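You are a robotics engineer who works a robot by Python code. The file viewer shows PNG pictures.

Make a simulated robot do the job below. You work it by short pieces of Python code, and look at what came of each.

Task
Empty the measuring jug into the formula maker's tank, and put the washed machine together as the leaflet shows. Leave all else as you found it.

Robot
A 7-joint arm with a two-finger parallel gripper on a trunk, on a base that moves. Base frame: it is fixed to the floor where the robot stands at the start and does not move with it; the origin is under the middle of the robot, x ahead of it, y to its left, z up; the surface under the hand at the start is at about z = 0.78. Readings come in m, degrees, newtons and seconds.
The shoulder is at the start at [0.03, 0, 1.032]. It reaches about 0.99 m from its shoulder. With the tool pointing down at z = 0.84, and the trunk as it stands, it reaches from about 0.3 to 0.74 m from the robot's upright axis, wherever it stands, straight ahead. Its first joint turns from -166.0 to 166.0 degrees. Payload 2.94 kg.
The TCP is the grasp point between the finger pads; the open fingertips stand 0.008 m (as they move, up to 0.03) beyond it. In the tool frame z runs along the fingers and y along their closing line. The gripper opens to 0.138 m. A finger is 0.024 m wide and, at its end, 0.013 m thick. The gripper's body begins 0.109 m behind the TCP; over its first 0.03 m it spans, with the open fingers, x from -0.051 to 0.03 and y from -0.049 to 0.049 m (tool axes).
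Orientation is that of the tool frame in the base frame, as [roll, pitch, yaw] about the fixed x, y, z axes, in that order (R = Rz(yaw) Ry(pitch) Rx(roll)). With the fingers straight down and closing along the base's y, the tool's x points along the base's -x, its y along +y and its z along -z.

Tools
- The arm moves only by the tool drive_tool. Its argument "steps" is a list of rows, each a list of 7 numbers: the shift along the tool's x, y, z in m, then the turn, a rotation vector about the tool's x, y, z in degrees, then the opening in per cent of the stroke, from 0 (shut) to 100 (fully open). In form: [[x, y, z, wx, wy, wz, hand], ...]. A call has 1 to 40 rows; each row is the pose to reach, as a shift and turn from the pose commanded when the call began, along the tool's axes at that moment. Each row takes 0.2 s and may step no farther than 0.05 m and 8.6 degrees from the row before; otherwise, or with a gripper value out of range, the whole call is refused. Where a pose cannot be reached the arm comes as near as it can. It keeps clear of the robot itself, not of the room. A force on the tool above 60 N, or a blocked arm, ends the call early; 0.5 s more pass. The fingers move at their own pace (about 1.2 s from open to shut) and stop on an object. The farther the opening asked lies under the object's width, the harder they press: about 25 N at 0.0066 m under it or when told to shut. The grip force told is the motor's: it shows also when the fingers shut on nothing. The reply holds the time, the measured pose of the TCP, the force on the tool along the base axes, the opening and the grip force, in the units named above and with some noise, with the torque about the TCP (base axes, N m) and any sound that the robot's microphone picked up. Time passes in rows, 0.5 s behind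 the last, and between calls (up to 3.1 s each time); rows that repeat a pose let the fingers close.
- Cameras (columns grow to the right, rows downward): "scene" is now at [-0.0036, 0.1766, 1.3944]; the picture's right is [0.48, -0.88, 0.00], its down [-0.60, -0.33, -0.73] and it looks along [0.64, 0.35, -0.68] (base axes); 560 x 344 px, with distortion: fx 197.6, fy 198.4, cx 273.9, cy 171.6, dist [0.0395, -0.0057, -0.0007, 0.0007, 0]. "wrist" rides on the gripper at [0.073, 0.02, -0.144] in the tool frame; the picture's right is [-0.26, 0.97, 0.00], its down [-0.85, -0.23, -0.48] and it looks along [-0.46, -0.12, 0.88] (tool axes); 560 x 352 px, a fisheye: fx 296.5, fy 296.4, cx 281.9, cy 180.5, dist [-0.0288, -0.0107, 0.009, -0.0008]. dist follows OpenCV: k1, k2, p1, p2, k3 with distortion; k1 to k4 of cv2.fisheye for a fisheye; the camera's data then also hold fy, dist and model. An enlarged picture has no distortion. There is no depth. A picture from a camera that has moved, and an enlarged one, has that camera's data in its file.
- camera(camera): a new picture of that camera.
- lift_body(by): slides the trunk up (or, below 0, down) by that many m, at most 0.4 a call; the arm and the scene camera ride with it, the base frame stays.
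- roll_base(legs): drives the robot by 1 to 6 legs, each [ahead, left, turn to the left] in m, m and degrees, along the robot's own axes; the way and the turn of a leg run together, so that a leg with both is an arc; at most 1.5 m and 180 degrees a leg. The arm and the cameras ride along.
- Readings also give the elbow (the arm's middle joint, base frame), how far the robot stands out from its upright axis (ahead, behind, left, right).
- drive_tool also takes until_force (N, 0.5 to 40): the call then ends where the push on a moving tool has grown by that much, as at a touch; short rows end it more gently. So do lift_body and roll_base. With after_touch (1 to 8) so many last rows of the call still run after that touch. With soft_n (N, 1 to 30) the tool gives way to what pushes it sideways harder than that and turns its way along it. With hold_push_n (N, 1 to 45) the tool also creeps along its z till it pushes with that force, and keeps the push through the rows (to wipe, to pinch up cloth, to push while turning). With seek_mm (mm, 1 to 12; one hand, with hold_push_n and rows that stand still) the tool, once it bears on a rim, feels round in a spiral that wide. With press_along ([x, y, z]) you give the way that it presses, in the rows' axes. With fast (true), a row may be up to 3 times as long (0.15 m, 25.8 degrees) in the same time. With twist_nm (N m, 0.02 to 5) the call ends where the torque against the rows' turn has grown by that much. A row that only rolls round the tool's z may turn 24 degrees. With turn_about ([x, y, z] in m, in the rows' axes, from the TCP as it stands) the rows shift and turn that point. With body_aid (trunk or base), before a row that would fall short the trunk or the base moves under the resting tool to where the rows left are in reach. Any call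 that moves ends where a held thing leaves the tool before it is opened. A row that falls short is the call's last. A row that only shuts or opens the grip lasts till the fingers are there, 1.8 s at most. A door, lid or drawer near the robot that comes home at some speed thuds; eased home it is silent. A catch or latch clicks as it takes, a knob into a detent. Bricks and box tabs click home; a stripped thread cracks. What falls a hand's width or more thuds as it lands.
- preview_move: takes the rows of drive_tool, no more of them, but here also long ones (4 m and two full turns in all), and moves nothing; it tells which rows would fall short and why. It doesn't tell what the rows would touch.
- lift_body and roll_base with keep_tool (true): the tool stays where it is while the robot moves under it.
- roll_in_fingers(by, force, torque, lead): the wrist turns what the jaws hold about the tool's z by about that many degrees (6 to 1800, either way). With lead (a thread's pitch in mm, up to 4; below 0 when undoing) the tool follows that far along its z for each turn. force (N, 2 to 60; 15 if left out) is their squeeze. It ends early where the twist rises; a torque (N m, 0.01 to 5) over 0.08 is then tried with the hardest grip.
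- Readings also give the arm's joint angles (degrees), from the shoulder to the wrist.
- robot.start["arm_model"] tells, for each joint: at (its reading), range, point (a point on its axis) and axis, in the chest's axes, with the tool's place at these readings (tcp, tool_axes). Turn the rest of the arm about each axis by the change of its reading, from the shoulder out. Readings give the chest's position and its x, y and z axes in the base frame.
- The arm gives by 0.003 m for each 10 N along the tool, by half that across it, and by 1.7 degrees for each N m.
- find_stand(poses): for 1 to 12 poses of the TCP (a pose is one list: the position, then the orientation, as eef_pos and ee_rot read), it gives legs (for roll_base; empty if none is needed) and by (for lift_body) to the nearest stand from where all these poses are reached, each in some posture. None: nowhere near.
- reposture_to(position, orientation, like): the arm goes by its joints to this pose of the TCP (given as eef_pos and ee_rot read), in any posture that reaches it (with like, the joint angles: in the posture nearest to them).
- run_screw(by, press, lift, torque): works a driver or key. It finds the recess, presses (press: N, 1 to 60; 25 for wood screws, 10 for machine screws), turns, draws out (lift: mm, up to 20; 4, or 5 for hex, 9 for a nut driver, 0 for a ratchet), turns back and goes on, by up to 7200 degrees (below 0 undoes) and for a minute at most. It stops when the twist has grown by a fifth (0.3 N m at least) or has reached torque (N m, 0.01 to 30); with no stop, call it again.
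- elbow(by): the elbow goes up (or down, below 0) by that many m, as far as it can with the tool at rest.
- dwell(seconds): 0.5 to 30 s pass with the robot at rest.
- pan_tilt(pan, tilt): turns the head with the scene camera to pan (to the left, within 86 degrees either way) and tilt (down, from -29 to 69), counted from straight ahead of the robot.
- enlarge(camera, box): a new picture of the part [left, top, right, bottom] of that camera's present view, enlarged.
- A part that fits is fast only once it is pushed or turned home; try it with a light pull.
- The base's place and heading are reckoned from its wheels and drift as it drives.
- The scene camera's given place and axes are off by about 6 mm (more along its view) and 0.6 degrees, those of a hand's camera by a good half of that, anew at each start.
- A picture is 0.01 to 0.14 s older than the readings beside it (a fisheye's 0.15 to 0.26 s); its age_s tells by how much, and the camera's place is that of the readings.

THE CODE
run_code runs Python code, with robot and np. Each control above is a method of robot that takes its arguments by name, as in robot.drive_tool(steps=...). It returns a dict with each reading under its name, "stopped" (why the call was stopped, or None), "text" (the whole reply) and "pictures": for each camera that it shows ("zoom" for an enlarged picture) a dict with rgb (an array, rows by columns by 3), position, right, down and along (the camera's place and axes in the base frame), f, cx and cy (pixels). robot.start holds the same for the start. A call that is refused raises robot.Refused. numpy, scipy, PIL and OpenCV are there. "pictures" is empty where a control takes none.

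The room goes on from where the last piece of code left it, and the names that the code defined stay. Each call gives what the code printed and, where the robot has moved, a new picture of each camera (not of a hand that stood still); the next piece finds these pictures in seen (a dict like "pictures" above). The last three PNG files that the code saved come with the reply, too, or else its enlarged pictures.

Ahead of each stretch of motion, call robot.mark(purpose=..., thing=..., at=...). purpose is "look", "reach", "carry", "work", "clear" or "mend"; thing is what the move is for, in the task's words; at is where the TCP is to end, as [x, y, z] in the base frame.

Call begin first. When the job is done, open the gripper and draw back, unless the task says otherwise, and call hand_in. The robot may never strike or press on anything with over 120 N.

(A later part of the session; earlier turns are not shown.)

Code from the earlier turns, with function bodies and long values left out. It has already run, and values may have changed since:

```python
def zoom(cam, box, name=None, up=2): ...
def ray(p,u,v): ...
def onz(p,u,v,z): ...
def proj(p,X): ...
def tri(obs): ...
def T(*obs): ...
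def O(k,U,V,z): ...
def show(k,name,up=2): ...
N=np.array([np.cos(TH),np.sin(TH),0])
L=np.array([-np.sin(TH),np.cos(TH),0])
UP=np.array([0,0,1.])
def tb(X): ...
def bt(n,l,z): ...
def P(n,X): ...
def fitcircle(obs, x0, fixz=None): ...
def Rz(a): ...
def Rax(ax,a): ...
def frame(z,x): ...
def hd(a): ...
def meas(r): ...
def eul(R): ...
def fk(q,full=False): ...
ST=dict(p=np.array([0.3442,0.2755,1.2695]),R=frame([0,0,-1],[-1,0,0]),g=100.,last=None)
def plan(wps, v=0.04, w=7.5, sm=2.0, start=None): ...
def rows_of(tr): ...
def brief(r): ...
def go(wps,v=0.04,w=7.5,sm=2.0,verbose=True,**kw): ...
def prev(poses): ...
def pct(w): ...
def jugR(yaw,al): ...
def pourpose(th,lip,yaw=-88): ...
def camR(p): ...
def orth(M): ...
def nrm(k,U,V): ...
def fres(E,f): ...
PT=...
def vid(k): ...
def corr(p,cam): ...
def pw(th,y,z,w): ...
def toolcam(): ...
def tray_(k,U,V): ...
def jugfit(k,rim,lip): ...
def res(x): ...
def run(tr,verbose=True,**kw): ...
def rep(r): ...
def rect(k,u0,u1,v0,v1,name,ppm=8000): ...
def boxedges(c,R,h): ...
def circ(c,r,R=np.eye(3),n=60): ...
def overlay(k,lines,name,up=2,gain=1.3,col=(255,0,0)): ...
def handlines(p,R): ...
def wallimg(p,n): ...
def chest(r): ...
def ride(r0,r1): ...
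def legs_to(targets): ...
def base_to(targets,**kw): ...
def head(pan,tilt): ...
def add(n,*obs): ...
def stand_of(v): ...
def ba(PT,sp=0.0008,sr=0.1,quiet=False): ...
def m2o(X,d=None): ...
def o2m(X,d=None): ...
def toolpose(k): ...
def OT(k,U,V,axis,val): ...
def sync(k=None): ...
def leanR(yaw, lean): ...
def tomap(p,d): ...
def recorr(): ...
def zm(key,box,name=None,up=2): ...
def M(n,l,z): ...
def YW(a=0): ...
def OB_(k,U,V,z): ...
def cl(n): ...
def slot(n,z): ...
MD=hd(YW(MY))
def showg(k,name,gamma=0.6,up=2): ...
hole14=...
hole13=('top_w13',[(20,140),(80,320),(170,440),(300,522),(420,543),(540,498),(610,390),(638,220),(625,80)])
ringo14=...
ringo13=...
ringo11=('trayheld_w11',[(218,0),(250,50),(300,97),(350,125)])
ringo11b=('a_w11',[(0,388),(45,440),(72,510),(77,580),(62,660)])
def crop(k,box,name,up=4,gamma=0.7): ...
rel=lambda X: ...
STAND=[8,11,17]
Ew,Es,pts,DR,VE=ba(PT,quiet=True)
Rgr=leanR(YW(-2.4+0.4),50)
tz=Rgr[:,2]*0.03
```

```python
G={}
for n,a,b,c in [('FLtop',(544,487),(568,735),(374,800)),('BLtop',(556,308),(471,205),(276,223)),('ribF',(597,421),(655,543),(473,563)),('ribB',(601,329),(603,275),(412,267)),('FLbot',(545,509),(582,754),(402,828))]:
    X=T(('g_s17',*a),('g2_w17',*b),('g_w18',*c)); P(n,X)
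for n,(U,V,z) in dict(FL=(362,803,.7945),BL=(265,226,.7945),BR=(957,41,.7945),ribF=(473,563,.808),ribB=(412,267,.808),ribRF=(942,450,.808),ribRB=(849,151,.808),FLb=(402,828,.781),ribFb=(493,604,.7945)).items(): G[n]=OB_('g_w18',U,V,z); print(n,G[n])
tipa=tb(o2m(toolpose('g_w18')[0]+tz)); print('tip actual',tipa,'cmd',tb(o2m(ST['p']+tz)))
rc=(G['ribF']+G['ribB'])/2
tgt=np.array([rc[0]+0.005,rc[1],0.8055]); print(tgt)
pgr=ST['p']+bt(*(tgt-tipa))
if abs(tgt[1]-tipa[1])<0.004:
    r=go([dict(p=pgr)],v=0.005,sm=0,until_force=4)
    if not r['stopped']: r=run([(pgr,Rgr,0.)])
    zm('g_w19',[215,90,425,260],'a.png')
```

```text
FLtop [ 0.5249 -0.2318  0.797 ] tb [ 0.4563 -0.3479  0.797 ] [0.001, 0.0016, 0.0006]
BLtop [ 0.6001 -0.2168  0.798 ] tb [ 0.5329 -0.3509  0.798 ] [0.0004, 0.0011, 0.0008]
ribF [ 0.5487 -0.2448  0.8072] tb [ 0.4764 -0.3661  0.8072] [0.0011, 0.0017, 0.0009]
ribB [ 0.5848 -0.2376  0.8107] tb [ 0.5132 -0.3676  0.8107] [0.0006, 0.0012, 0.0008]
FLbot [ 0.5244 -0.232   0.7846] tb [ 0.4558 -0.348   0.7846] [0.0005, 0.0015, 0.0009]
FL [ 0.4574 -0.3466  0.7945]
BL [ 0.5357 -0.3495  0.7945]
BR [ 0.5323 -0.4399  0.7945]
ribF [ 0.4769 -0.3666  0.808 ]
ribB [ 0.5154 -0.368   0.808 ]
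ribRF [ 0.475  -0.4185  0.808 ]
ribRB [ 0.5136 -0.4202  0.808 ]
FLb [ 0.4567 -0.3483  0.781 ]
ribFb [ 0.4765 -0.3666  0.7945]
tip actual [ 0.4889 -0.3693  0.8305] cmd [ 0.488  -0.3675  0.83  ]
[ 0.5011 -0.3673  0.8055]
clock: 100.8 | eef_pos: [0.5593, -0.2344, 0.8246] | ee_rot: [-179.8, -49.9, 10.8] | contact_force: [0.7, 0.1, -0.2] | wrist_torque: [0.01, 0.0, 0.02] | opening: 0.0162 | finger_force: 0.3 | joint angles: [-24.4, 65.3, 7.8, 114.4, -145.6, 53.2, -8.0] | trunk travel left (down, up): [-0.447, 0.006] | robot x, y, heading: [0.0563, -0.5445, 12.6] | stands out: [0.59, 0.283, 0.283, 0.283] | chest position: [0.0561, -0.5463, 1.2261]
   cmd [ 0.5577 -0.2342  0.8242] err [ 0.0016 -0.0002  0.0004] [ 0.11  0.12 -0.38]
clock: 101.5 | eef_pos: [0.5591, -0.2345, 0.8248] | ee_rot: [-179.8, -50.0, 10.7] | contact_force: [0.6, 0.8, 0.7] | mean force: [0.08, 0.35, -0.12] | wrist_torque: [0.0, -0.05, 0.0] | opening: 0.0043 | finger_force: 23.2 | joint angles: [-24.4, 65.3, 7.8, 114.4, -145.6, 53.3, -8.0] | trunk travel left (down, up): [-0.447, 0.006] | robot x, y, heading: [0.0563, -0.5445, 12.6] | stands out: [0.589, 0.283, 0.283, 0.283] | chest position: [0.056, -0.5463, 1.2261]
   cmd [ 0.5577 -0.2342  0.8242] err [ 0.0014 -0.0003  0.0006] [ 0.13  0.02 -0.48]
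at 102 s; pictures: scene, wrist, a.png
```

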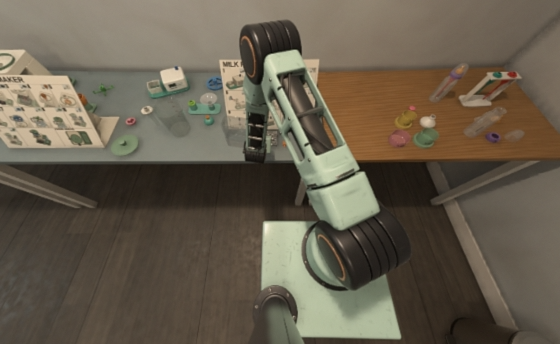

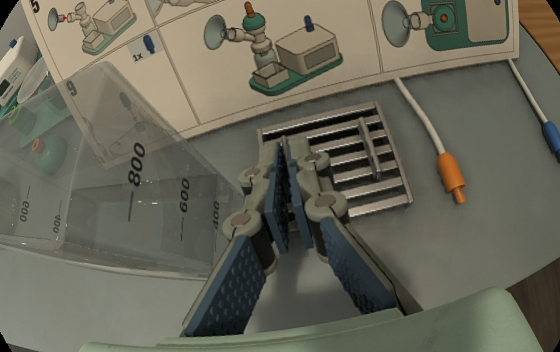

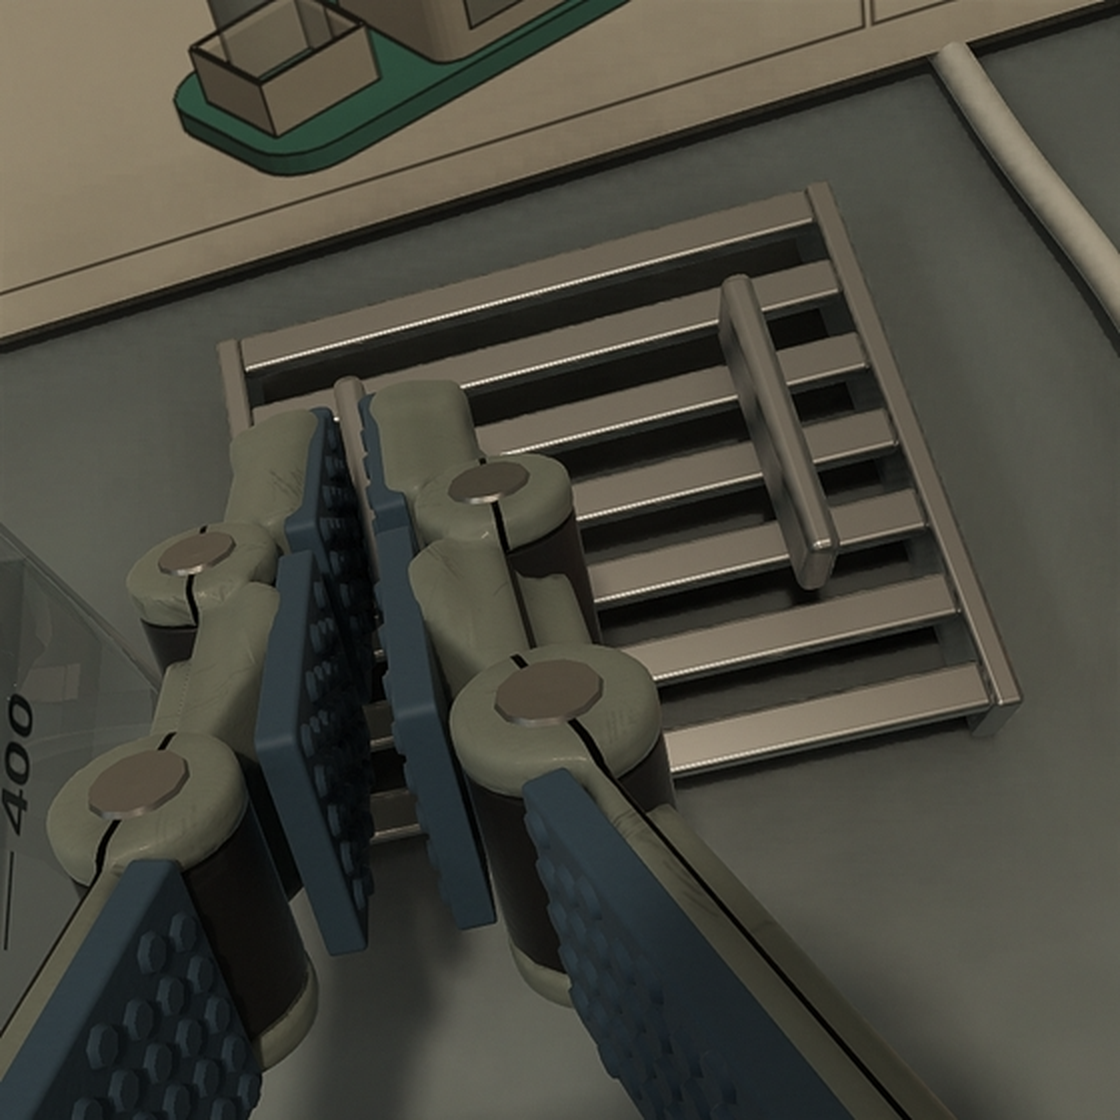

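```python
GP=dict(BL=(218,343,.795),BR=(829,181,.795),FR=(1022,701,.795),ribRB=(735,276,.808),ribRF=(823,544,.808),ribB=(347,378,.808),FRb=(985,737,.7815))
pt,Rt=toolpose('g_w19')
GT={n:Rt.T@(m2o(O('g_w19',*v))-pt) for n,v in GP.items()}
for n in GP: print(n,OB_('g_w19',*GP[n]))
robot.mark(purpose="carry", thing="drip tray grate", at=bt(0.766,0.885,0.843).tolist())
c,h=chest(ST['last'])
r=go([dict(p=pgr+UP*0.025-L*0.006,v=0.012),dict(p=pgr+UP*0.16-L*0.018-N*0.01,v=0.03),dict(p=np.r_[(c+hd(h)*0.51+hd(h+90)*0.215)[:2],1.12],v=0.035)])
zm('g_w20',[215,90,425,260],'a.png')
```

```text
BL [ 0.5346 -0.3482  0.795 ]
BR [ 0.531  -0.4381  0.795 ]
FR [ 0.4533 -0.4347  0.795 ]
ribRB [ 0.5129 -0.4182  0.808 ]
ribRF [ 0.4744 -0.4165  0.808 ]
ribB [ 0.5147 -0.3665  0.808 ]
FRb [ 0.4528 -0.433   0.7815]
clock: 104.5 | eef_pos: [0.5068, -0.2273, 1.119] | ee_rot: [-179.8, -49.8, 10.8] | contact_force: [0.0, -0.1, 0.0] | wrist_torque: [0.03, 0.02, 0.01] | opening: 0.0043 | finger_force: 22.9 | joint angles: [-32.5, 15.0, 6.9, 131.4, -104.5, 32.5, -45.1] | trunk travel left (down, up): [-0.447, 0.006] | robot x, y, heading: [0.0563, -0.5445, 12.6] | stands out: [0.538, 0.283, 0.283, 0.283] | chest position: [0.0559, -0.5463, 1.2261]
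   cmd [ 0.5063 -0.2246  1.12  ] err [ 0.0005 -0.0027 -0.001 ] [ 0.09  0.22 -0.38]
at 105 s; pictures: scene, wrist, a.png
```

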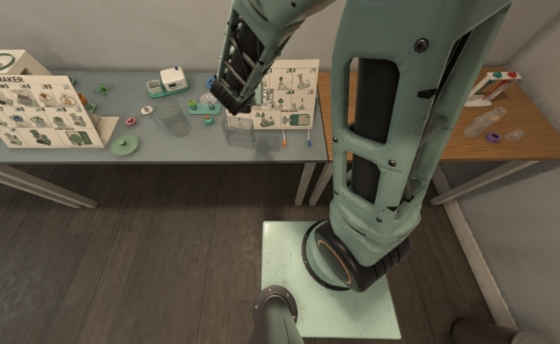

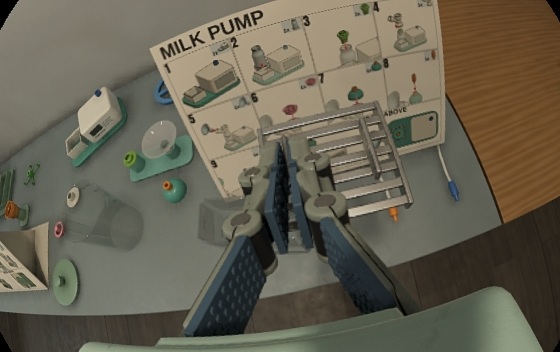

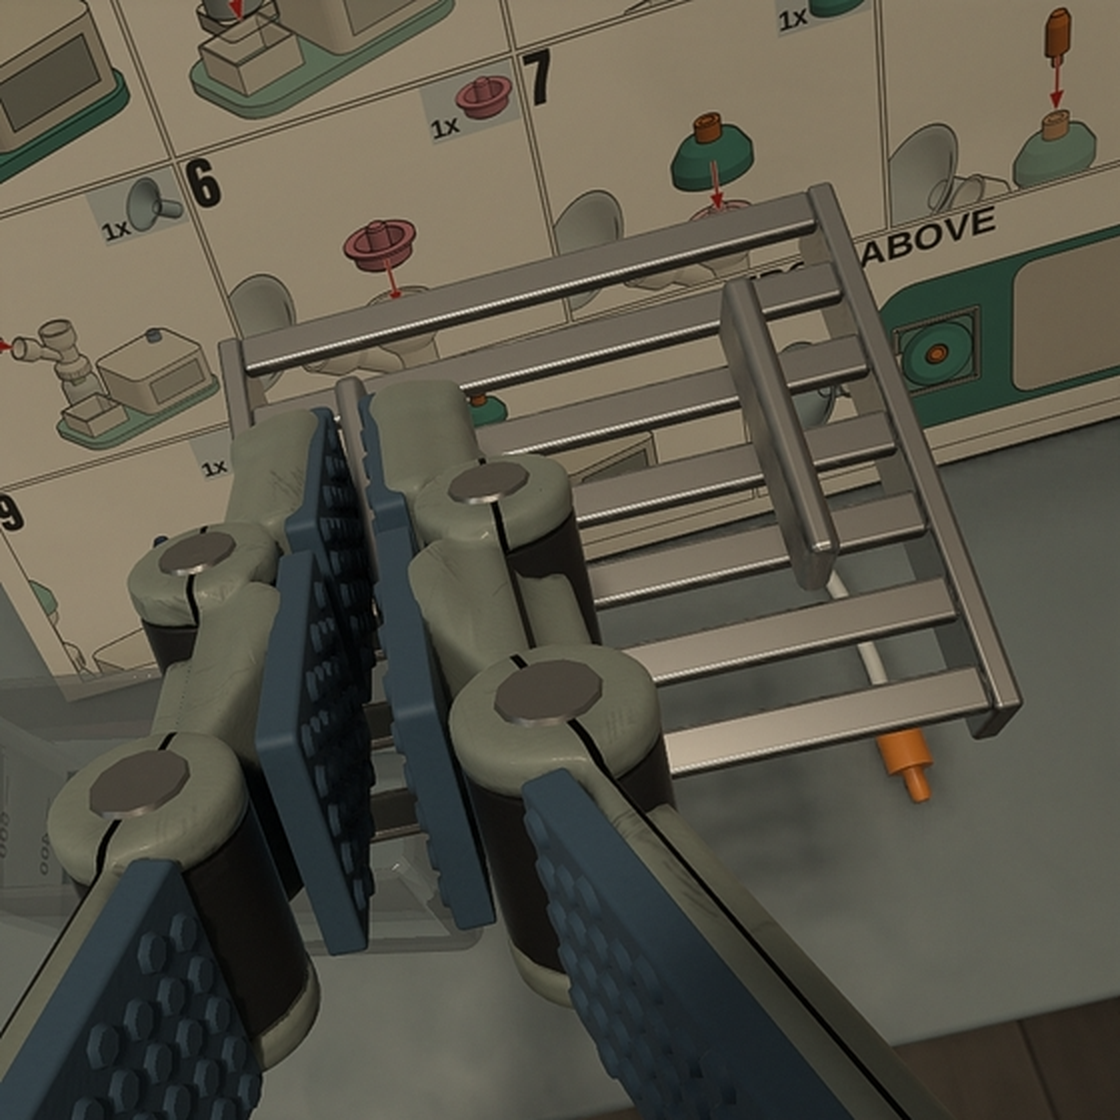

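```python
r=base_to([(M(0.15,0.665,0),13.5)])
STAND.append(21); DR=np.vstack([DR,DR[-1]])
zm('m_w21',[200,40,560,300],'a.png')
zm('m_s21',[235,80,375,200],'b.png')
```

```text
legs [[0.228 1.219 0.815]]
clock: 115.4 | eef_pos: [0.4466, 1.0141, 1.1182] | ee_rot: [-179.8, -49.8, 10.8] | contact_force: [-0.3, 1.5, 0.1] | wrist_torque: [-0.01, 0.01, -0.02] | opening: 0.0043 | finger_force: 22.5 | joint angles: [-32.5, 15.1, 6.8, 131.3, -104.5, 32.4, -45.2] | trunk travel left (down, up): [-0.447, 0.006] | robot x, y, heading: [-0.0024, 0.6942, 12.6] | stands out: [0.539, 0.283, 0.283, 0.283] | chest position: [-0.005, 0.6962, 1.2267]
   cmd [0.4455 1.0179 1.1206] err [ 0.0011 -0.0038 -0.0024] [ 0.09  0.22 -0.38]
   stand [0.1577 0.6781 1.2267] 12.679824501788124
at 115 s; pictures: scene, wrist, a.png, b.png
```

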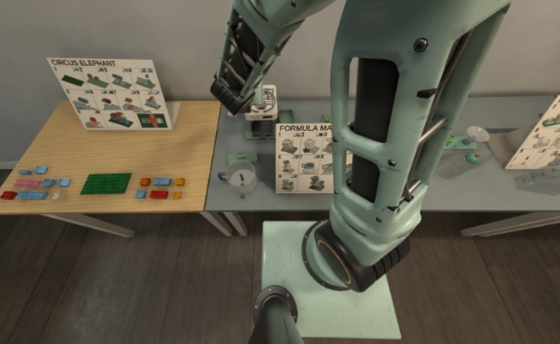

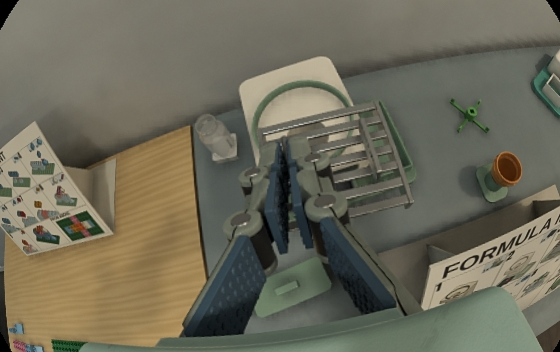

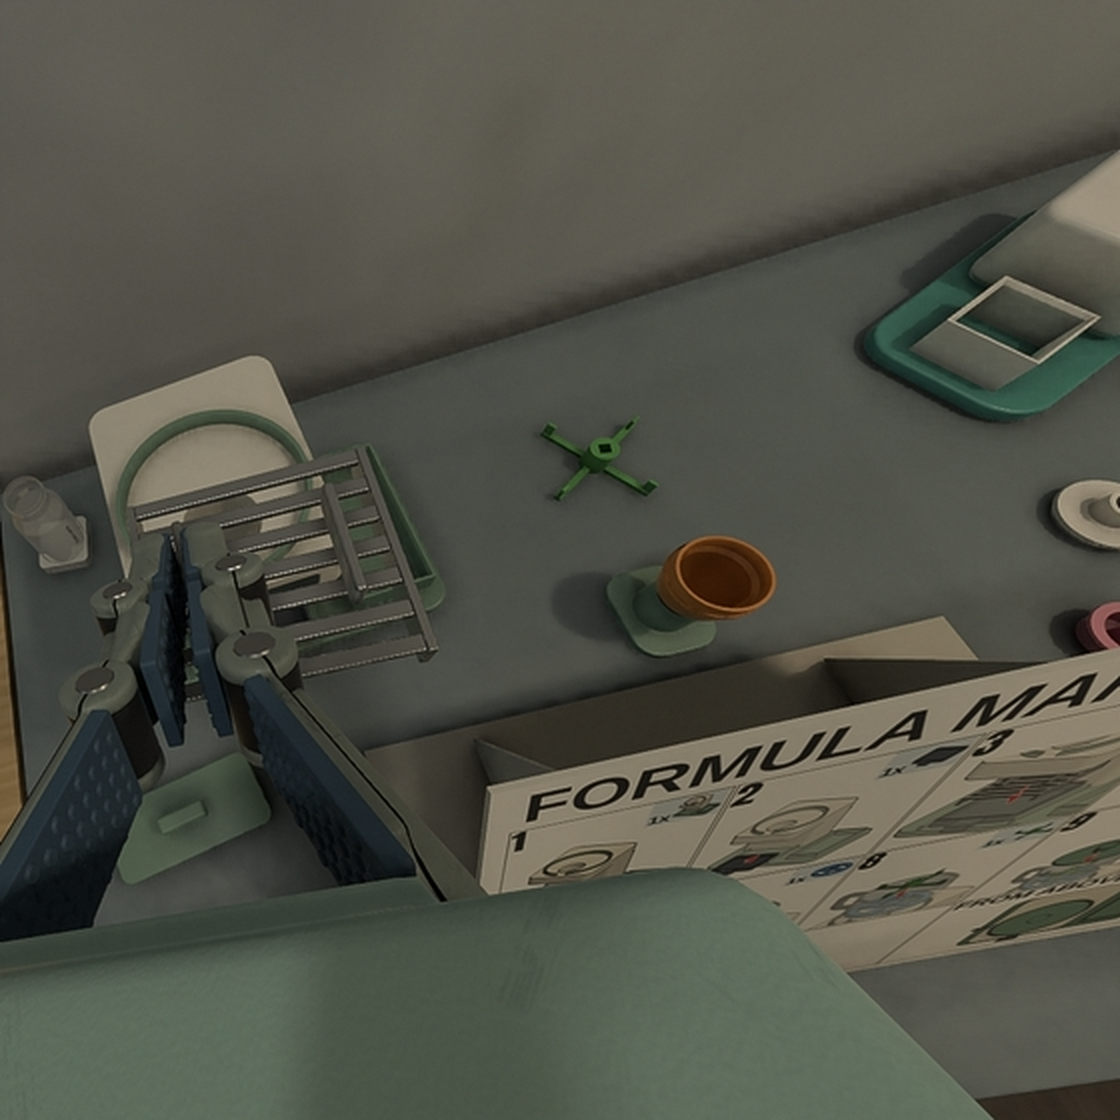

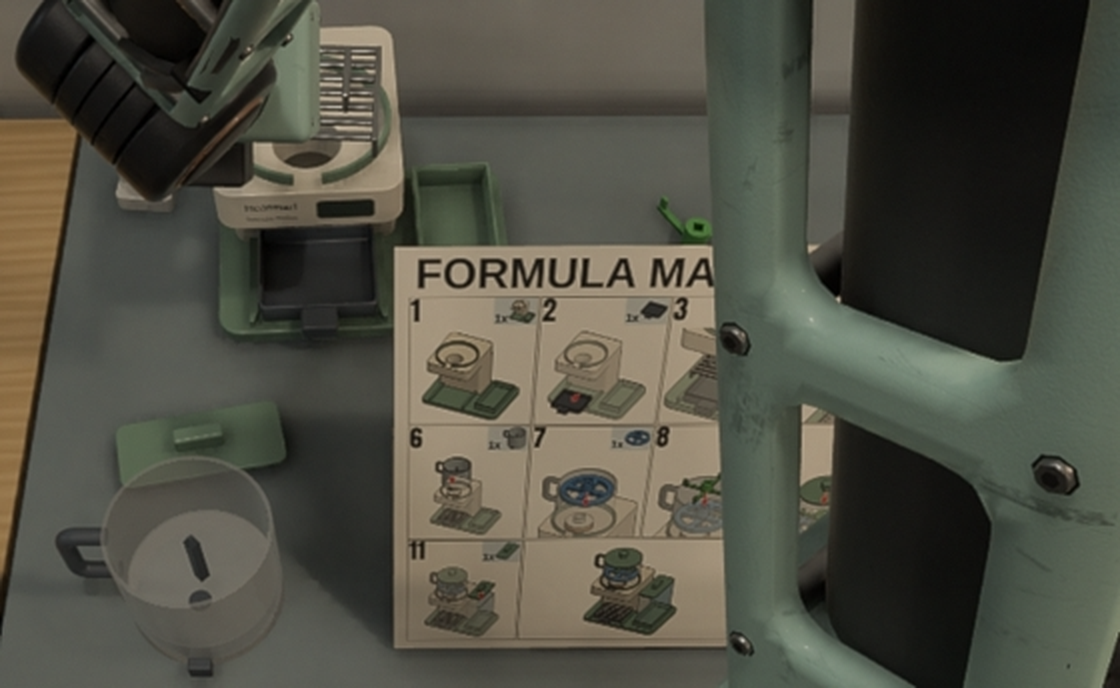

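```python
ST['p']=ST['p']+np.array([0.0008,-0.0015,-0.0016])
def ride(r0,r1):
    c0,h0=chest(r0);c1,h1=chest(r1);D=Rz(h1-h0)
    ST.update(p=meas(r1)[0]+D@(ST['p']-meas(r0)[0]),R=D@ST['R'],last=r1)
add('stir',('m_w21',605,448),('m_s21',697,228)); add('funnel',('m_w21',725,573)); add('lfoot',('m_w21',944,617)); add('lTL',('m_w21',489,787),('m_s21',395,247)); add('lBL',('m_s21',394,647))
add('sockBR',('m_s21',487,164)); add('sockBL',('m_s21',412,168)); add('display',('m_s21',345,208)); add('shaft',('m_s21',191,537))
add('tlid',('cont_s11',458,130),('in_w12',158,916),('m_w21',181,815))
Ew,Es,pts,DR,VE=ba(PT,quiet=True); recorr()
crim=[('cont_s11',[(440,179),(330,207),(260,280),(234,365),(265,455),(340,508),(420,521),(520,495),(600,420),(624,330),(590,245),(520,195)]),
      ('leaf_s1',[(141,397),(160,358),(205,322),(255,313),(297,340),(285,380),(240,408),(185,418)]),
      ('leaf_s0',[(10,365),(40,320),(80,296),(125,289),(162,315),(140,355),(100,377),(50,387)])]
x,e=fitcircle(crim,[.266,1.027,.89,.06]); print('cont rim',tb(x[:3]),x[3],e)
ringo16=('ring_w16',[(390,294),(290,313),(200,364),(120,450),(84,565),(100,660),(160,725),(480,312),(560,365),(610,435),(628,515),(612,595),(555,680),(300,768),(364,767)])
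ringi16=('ring_w16',[(380,337),(290,353),(200,405),(140,480),(117,575),(470,356),(540,400)])
hole16=('ring_w16',[(385,515),(320,535),(275,590),(266,635),(300,690),(365,711),(440,532),(475,570),(486,610),(470,658)])
for n,o,x0,fz in (('ringo',[ringo16,ringo13,ringo14,ringo11,ringo11b],[.58,1.02,.958,.062],None),('ringo16',[ringo16],[.58,1.02,.958,.062],.959),('ringi16',[ringi16],[.58,1.02,.949,.06],.949),('hole16',[hole16],[.564,1.017,.949,.025],.949),('hole',[hole16,hole13,hole14],[.564,1.017,.949,.025],None)):
    x,e=fitcircle(o,x0,fz); print(n,tb(x[:3]),x[3],e)
for n in ('funnel','stir','sockBR','sockBL','sockFR','tlid','shaft','cap','lTL'): print(n,tb(pts[n]))
print('tray',[OB_('m_s16',U,V,0.8165) for U,V in [(402,419),(620,415),(630,562),(399,568)]])
```

```text
wrist [-0.0009 -0.0033  0.0023] [ 0.3339 -0.1825 -0.1336] sd [0.0002 0.0005 0.0009] [0.0632 0.0638 0.0479]
scene [-0.0006  0.0055 -0.0085] [-0.143  -0.1286 -0.0161] sd [0.0015 0.002  0.0017] [0.1225 0.0927 0.086 ] rms 0.515363021872674
drift [[ 0.      0.      0.    ]
 [-0.0036  0.0007  0.0214]
 [ 0.0045 -0.0104 -0.0848]
 [ 0.0102  0.0088 -0.1505]
 [-0.0003  0.0056 -0.1697]]
outliers []
cont rim [0.5019 0.9378 0.8771] 0.05734688877981968 0.00351
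ringo [0.805  0.8594 0.9591] 0.06418686690828693 0.00089
ringo16 [0.8049 0.8593 0.959 ] 0.06415053243849392 0.0009
ringi16 [0.81   0.8608 0.949 ] 0.05663479280583362 0.00023
hole16 [0.7859 0.858  0.949 ] 0.02589307856012878 0.00043
hole [0.7839 0.8582 0.9513] 0.025555478629196358 0.00084
funnel [0.6928 0.5428 0.8579]
stir [0.8346 0.5238 0.8024]
sockBR [0.8978 0.7068 0.8177]
sockBL [0.8958 0.7746 0.8166]
sockFR [0.7584 0.7006 0.817 ]
tlid [0.6239 0.9484 0.8061]
shaft [0.498  0.9358 0.8708]
cap [0.6803 0.2459 0.8013]
lTL [0.6007 0.7956 1.0445]
tray [array([0.8246, 0.9088, 0.8165]), array([0.8283, 0.8113, 0.8165]), array([0.7448, 0.8061, 0.8165]), array([0.7402, 0.9052, 0.8165])]
at 115 s; pictures: none, as the robot has not moved
```

```python
gc=(GT['BL']+GT['FR'])/2
ex=Rgr@(GT['BR']-GT['FR']); ey=Rgr@(GT['BL']-GT['BR'])
gy=(np.degrees(np.arctan2(ex[1],ex[0]))+np.degrees(np.arctan2(ey[1],ey[0]))-90)/2; print('grate yaw with Rgr',gy)
Rgp=Rz(YW(2.4)-gy+0.4)@Rgr
def gpos(dn,ztop,dl=0): return M(0.7845+dn,0.8579+dn*0.042+dl,ztop)-Rgp@gc
wps=[dict(p=gpos(-0.103,1.03,0.012),R=Rgp,v=0.025),dict(p=gpos(-0.100,0.875,0.010),v=0.03),dict(p=gpos(-0.065,0.846,0.003),v=0.012),dict(p=gpos(-0.004,0.8355),v=0.01)]
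print([tb(o2m(k['p'])) for k in wps])
pr=prev([(k['p'],Rgp) for k in wps])
if 'every row' in pr['text']:
    r=go(wps)
    zm('g_w22',[215,70,435,270]); showg('g_w22','a.png',0.75)
    zm('g_s22',[225,100,315,180],'b.png')
```

```text
grate yaw with Rgr 11.341071100524829
[array([0.6636, 0.8905, 1.0601]), array([0.6666, 0.8886, 0.9051]), array([0.7016, 0.8831, 0.8761]), array([0.7626, 0.8827, 0.8656])]
every row is in reach
clock: 119.7 | eef_pos: [0.537, 1.0404, 0.8642] | ee_rot: [-179.9, -49.9, 15.7] | contact_force: [0.3, 0.1, -0.8] | wrist_torque: [0.01, 0.04, -0.01] | opening: 0.0043 | finger_force: 22.8 | joint angles: [-23.4, 60.1, 6.7, 110.6, -147.9, 44.3, -13.0] | trunk travel left (down, up): [-0.447, 0.006] | robot x, y, heading: [-0.0024, 0.6943, 12.6] | stands out: [0.633, 0.283, 0.283, 0.283] | chest position: [-0.005, 0.6965, 1.2267]
   cmd [0.5371 1.0421 0.8656] err [-0.0001 -0.0017 -0.0014] [ 0.03  0.11 -0.35]
at 120 s; pictures: scene, wrist, a.png, b.png
```

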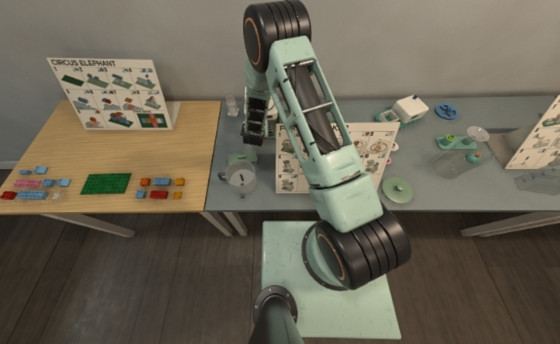

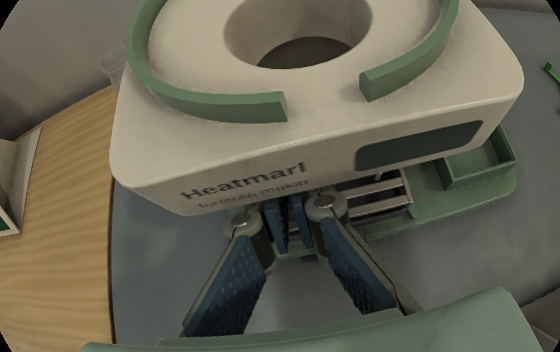

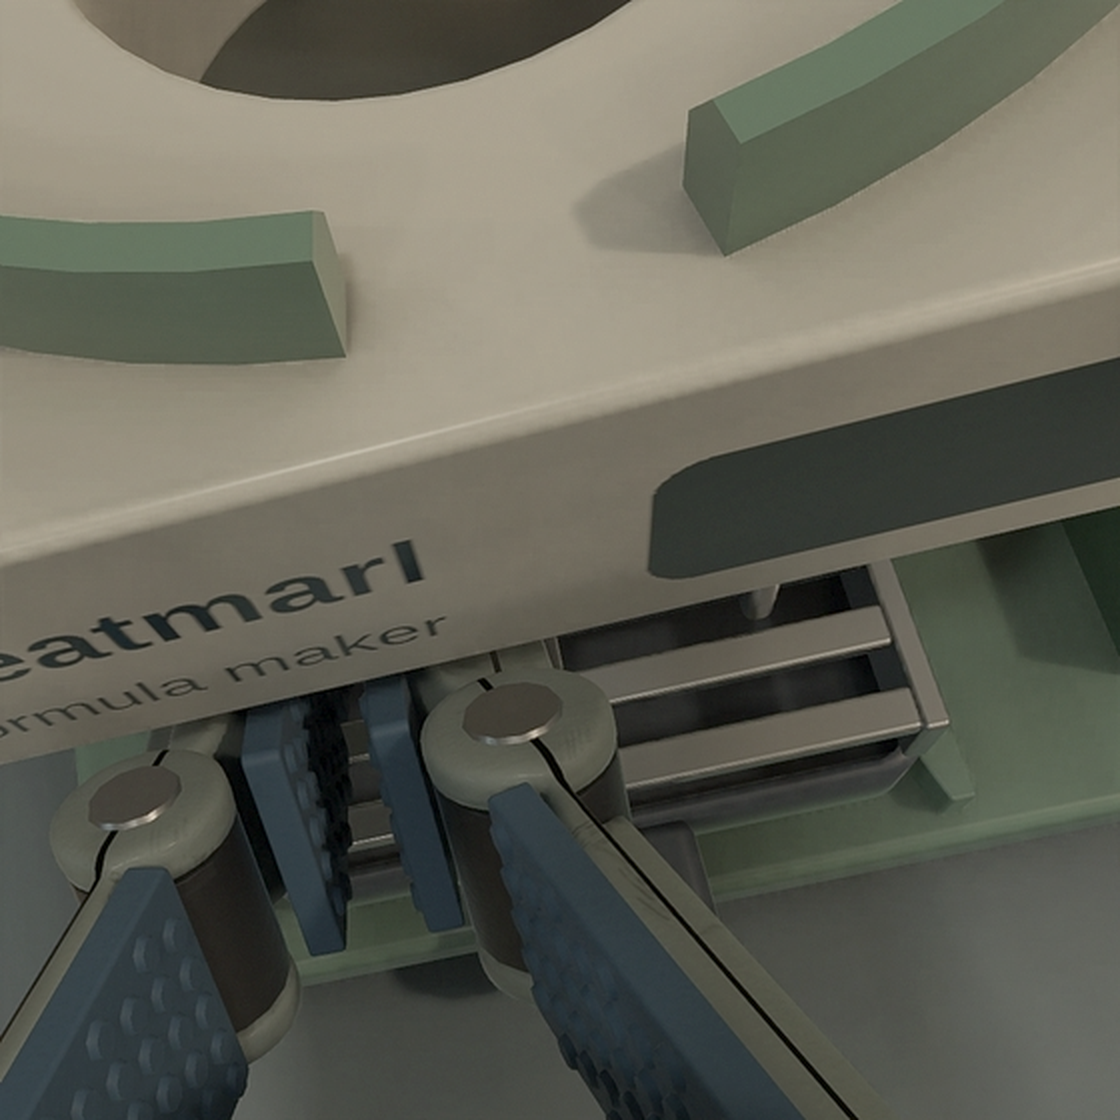

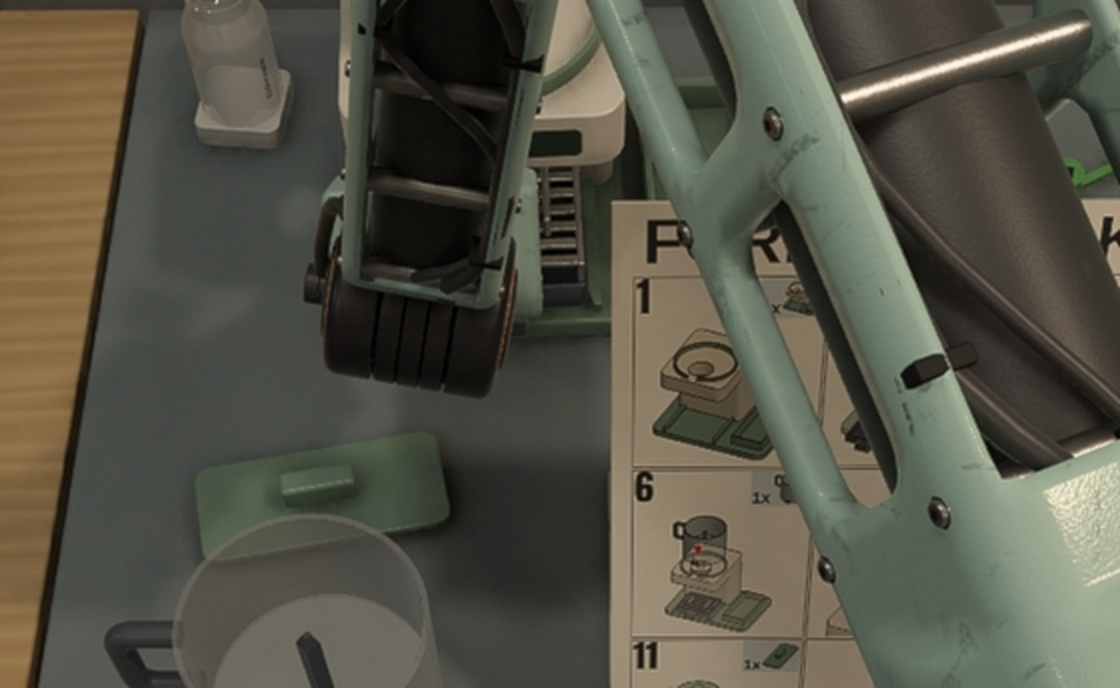

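```python
zm('gc_w22',[345,165,435,245]); 
MR=Rz(13.5+2.4); TC=bt(0.7845,0.8579,0)
def rectl(c,hx,hy,R): return np.array([c+R@np.array([sx*hx,sy*hy,0]) for sx,sy in ((1,1),(1,-1),(-1,-1),(-1,1),(1,1))])
pt,Rt=toolpose('gc_w22')
gm={n:o2m(pt+Rt@v) for n,v in GT.items()}
print({n:tb(v) for n,v in gm.items()}, tb(o2m(pt+Rt@gc)))
overlay('gc_w22',[rectl(TC+UP*0.8165,0.0425,0.049,MR),rectl(TC+UP*0.7965,0.0425,0.049,MR),[gm['BR'],gm['FR']],[gm['FR'],gm['FRb']]],'a.png',gain=1.8)
print('notch',OB_('g_w22',313,260,.959),OB_('g_w22',742,143,.959),'railtip',OB_('g_w22',961,799,.806))
```

```text
{'BL': array([0.8158, 0.9016, 0.8332]), 'BR': array([0.8198, 0.8117, 0.8332]), 'FR': array([0.742 , 0.8085, 0.8332]), 'ribRB': array([0.8   , 0.8299, 0.8462]), 'ribRF': array([0.7616, 0.8284, 0.8462]), 'ribB': array([0.7975, 0.8816, 0.8462]), 'FRb': array([0.7414, 0.8102, 0.8197])} [0.7789 0.855  0.8332]
notch [0.7391 0.867  0.959 ] [0.7399 0.8469 0.959 ] railtip [0.7367 0.8023 0.806 ]
at 120 s; pictures: a.png
```

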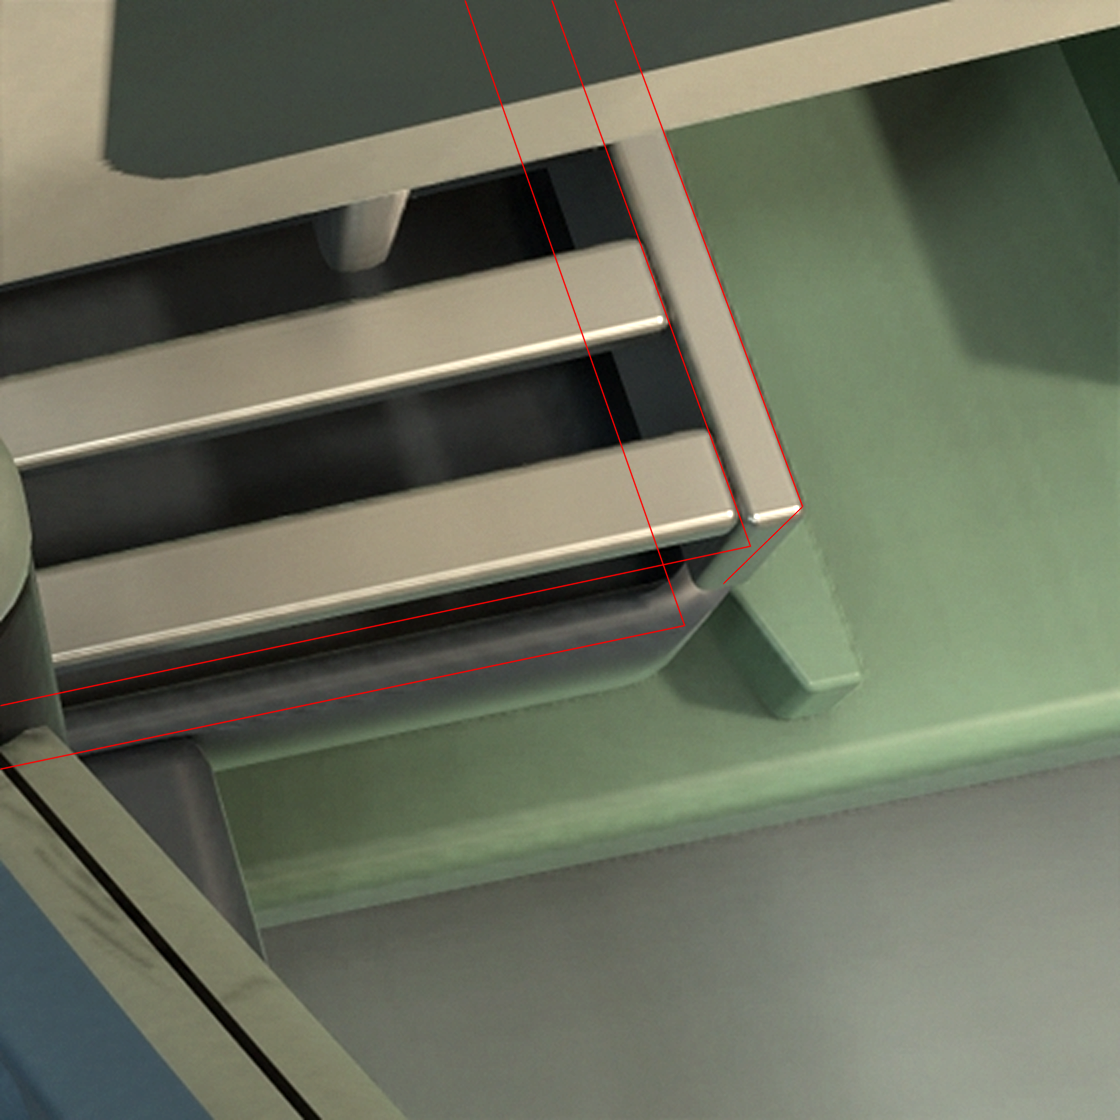

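```python
hR=OB_('gc_w22',240,860,0.8145); fe=OB_('gc_w22',400,733,0.7965); fi=OB_('gc_w22',400,640,0.8165); print(hR,fe,fi)
tc_n=fe[0]-0.042*(0.857-fe[1])+0.0432; tc_l=hR[1]+0.015+0.042*(tc_n-hR[0]); print('tray centre',tc_n,tc_l)
cur=tb(o2m(pt+Rt@gc)); d=np.array([tc_n-cur[0],(tc_l+0.8575)/2-cur[1]-0.0005,0]); print(d)
p1=ST['p']+bt(*d)
r=go([dict(p=p1,v=0.003),dict(p=p1-UP*0.026,v=0.003)],sm=0,until_force=5)
print('grate top',tb(o2m(meas(r)[0]+meas(r)[1]@gc)))
zm('g_w23',[235,130,435,270]); showg('g_w23','a.png',0.75)
```

```text
[0.7306 0.841  0.8145] [0.7401 0.8269 0.7965] [0.742  0.8287 0.8165]
tray centre 0.7820049384650405 0.858139081987776
[0.0031 0.0023 0.    ]
clock: 122.4 | eef_pos: [0.54, 1.0447, 0.8444] | ee_rot: [-179.9, -50.1, 15.7] | contact_force: [-0.3, -0.1, 0.1] | wrist_torque: [0.04, -0.07, -0.03] | opening: 0.0043 | finger_force: 22.9 | joint angles: [-23.5, 63.3, 6.7, 108.1, -148.5, 45.0, -12.6] | trunk travel left (down, up): [-0.448, 0.006] | robot x, y, heading: [-0.0024, 0.6943, 12.6] | stands out: [0.637, 0.283, 0.283, 0.283] | chest position: [-0.0051, 0.6965, 1.2267] | stopped in row 10: the force on the tool changed by as much as was asked; the commanded pose now lies on the row's line, as far along as the tool got
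   cmd [0.5396 1.0451 0.8444] err [ 0.0004 -0.0004  0.    ] [ 0.09 -0.08 -0.35]
grate top [0.7838 0.8595 0.8143]
at 122 s; pictures: scene, wrist, a.png
```

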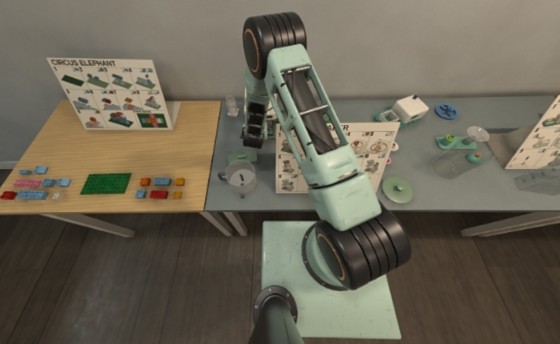

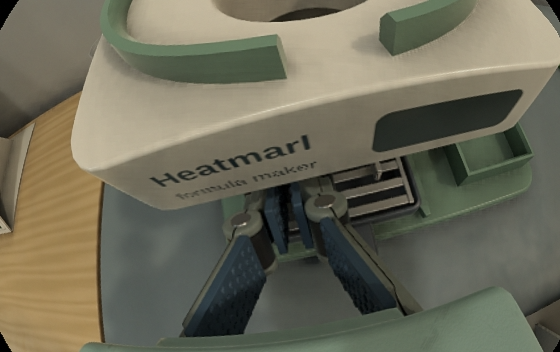

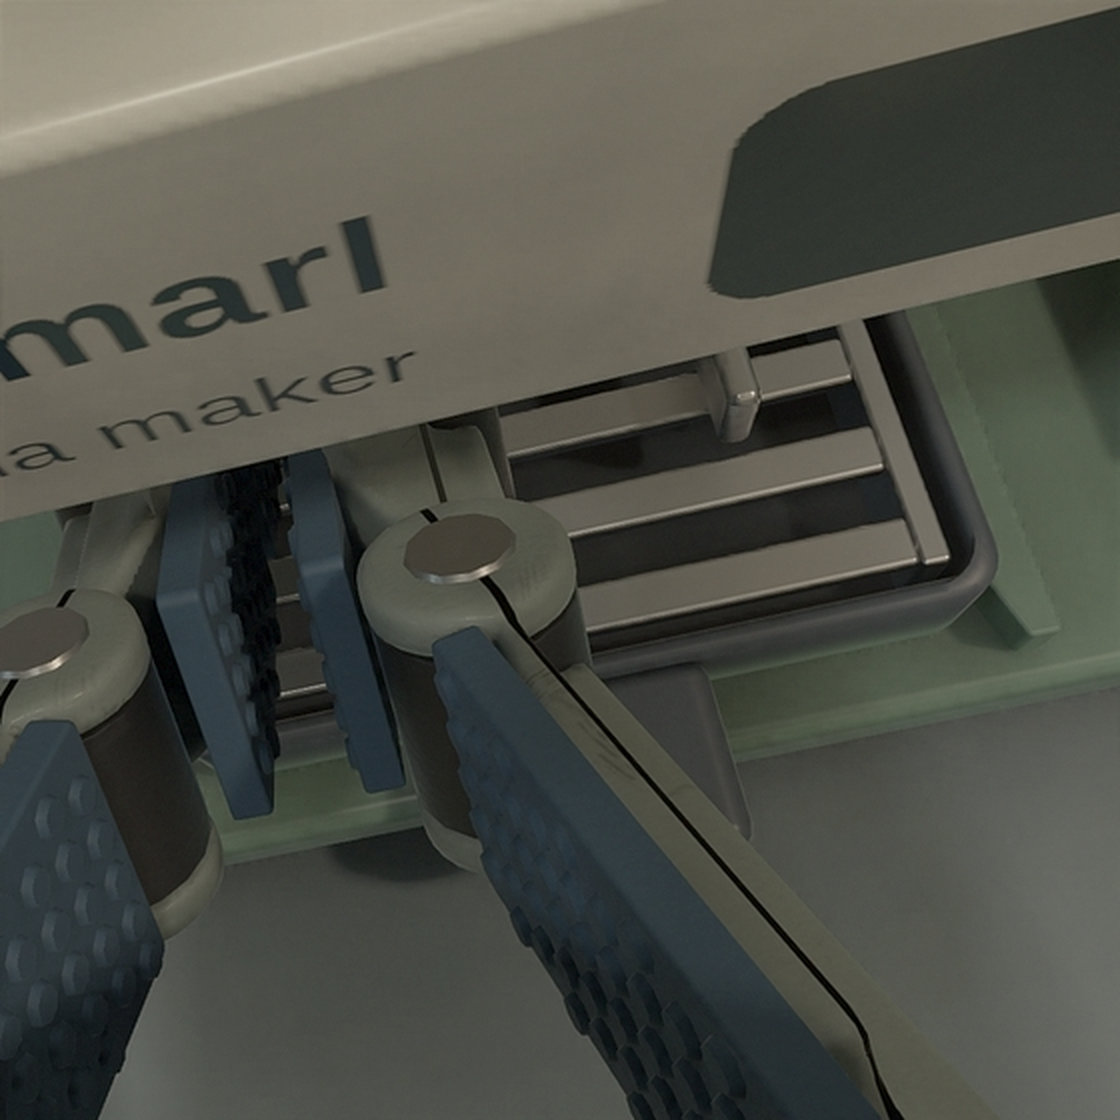

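```python
FU=tb(pts['funnel']); Rf=leanR(YW(-50),0)
p0=ST['p'].copy()
robot.mark(purpose="clear", thing="drip tray grate", at=M(0.68,0.885,1.03).tolist())
wps=[dict(p=p0-MD*0.016+UP*0.017,v=0.008),dict(p=M(0.675,0.888,0.925),v=0.025),dict(p=M(0.68,0.885,1.03),R=leanR(YW(0),20),g=pct(0.03))]
wps2=[dict(p=M(0.715,0.75,1.06),R=leanR(YW(-25),0),g=pct(0.07)),dict(p=M(FU[0]+0.005,FU[1]+0.01,1.02),R=Rf),dict(p=M(FU[0],FU[1],0.935),v=0.025)]
pr=prev([(k['p'],k.get('R',ST['R'])) for k in wps]+[(k['p'],k.get('R',Rf)) for k in wps2])
if 'every row' in pr['text']:
    r=run([(p0,ST['R'],pct(0.0135))]+plan(wps,start=(p0,ST['R'],pct(0.0135))))
    zm('g_s24',[235,98,305,142],'b.png')
    robot.mark(purpose="reach", thing="funnel", at=M(FU[0],FU[1],0.878).tolist())
    r=go(wps2)
    zm('f_w25',[180,30,400,230],'a.png')
```

```text
every row is in reach
clock: 126.2 | eef_pos: [0.4548, 1.0255, 1.0302] | ee_rot: [-179.7, -19.9, 12.9] | contact_force: [0.0, -1.4, 0.4] | wrist_torque: [0.0, 0.0, 0.0] | opening: 0.0297 | finger_force: 0.1 | joint angles: [-11.8, 29.6, 20.6, 111.2, -41.8, 29.0, -117.0] | trunk travel left (down, up): [-0.448, 0.006] | robot x, y, heading: [-0.0024, 0.6943, 12.6] | stands out: [0.558, 0.283, 0.283, 0.283] | chest position: [-0.005, 0.6964, 1.2267]
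   cmd [0.4562 1.0253 1.03  ] err [-0.0014  0.0002  0.0002] [ 0.25  0.16 -0.33]
clock: 129.8 | eef_pos: [0.5431, 0.6924, 0.9336] | ee_rot: [-179.9, 0.4, -37.2] | contact_force: [-0.3, 0.0, 0.0] | wrist_torque: [-0.04, -0.02, -0.01] | opening: 0.0696 | finger_force: 0.1 | joint angles: [26.1, 45.8, 16.6, 97.4, -18.3, 39.6, -130.2] | trunk travel left (down, up): [-0.448, 0.006] | robot x, y, heading: [-0.0024, 0.6943, 12.6] | stands out: [0.59, 0.283, 0.283, 0.283] | chest position: [-0.005, 0.6964, 1.2267]
   cmd [0.5476 0.6954 0.935 ] err [-0.0045 -0.003  -0.0014] [ 0.32  0.26 -0.53]
at 130 s; pictures: scene, wrist, b.png, a.png
```

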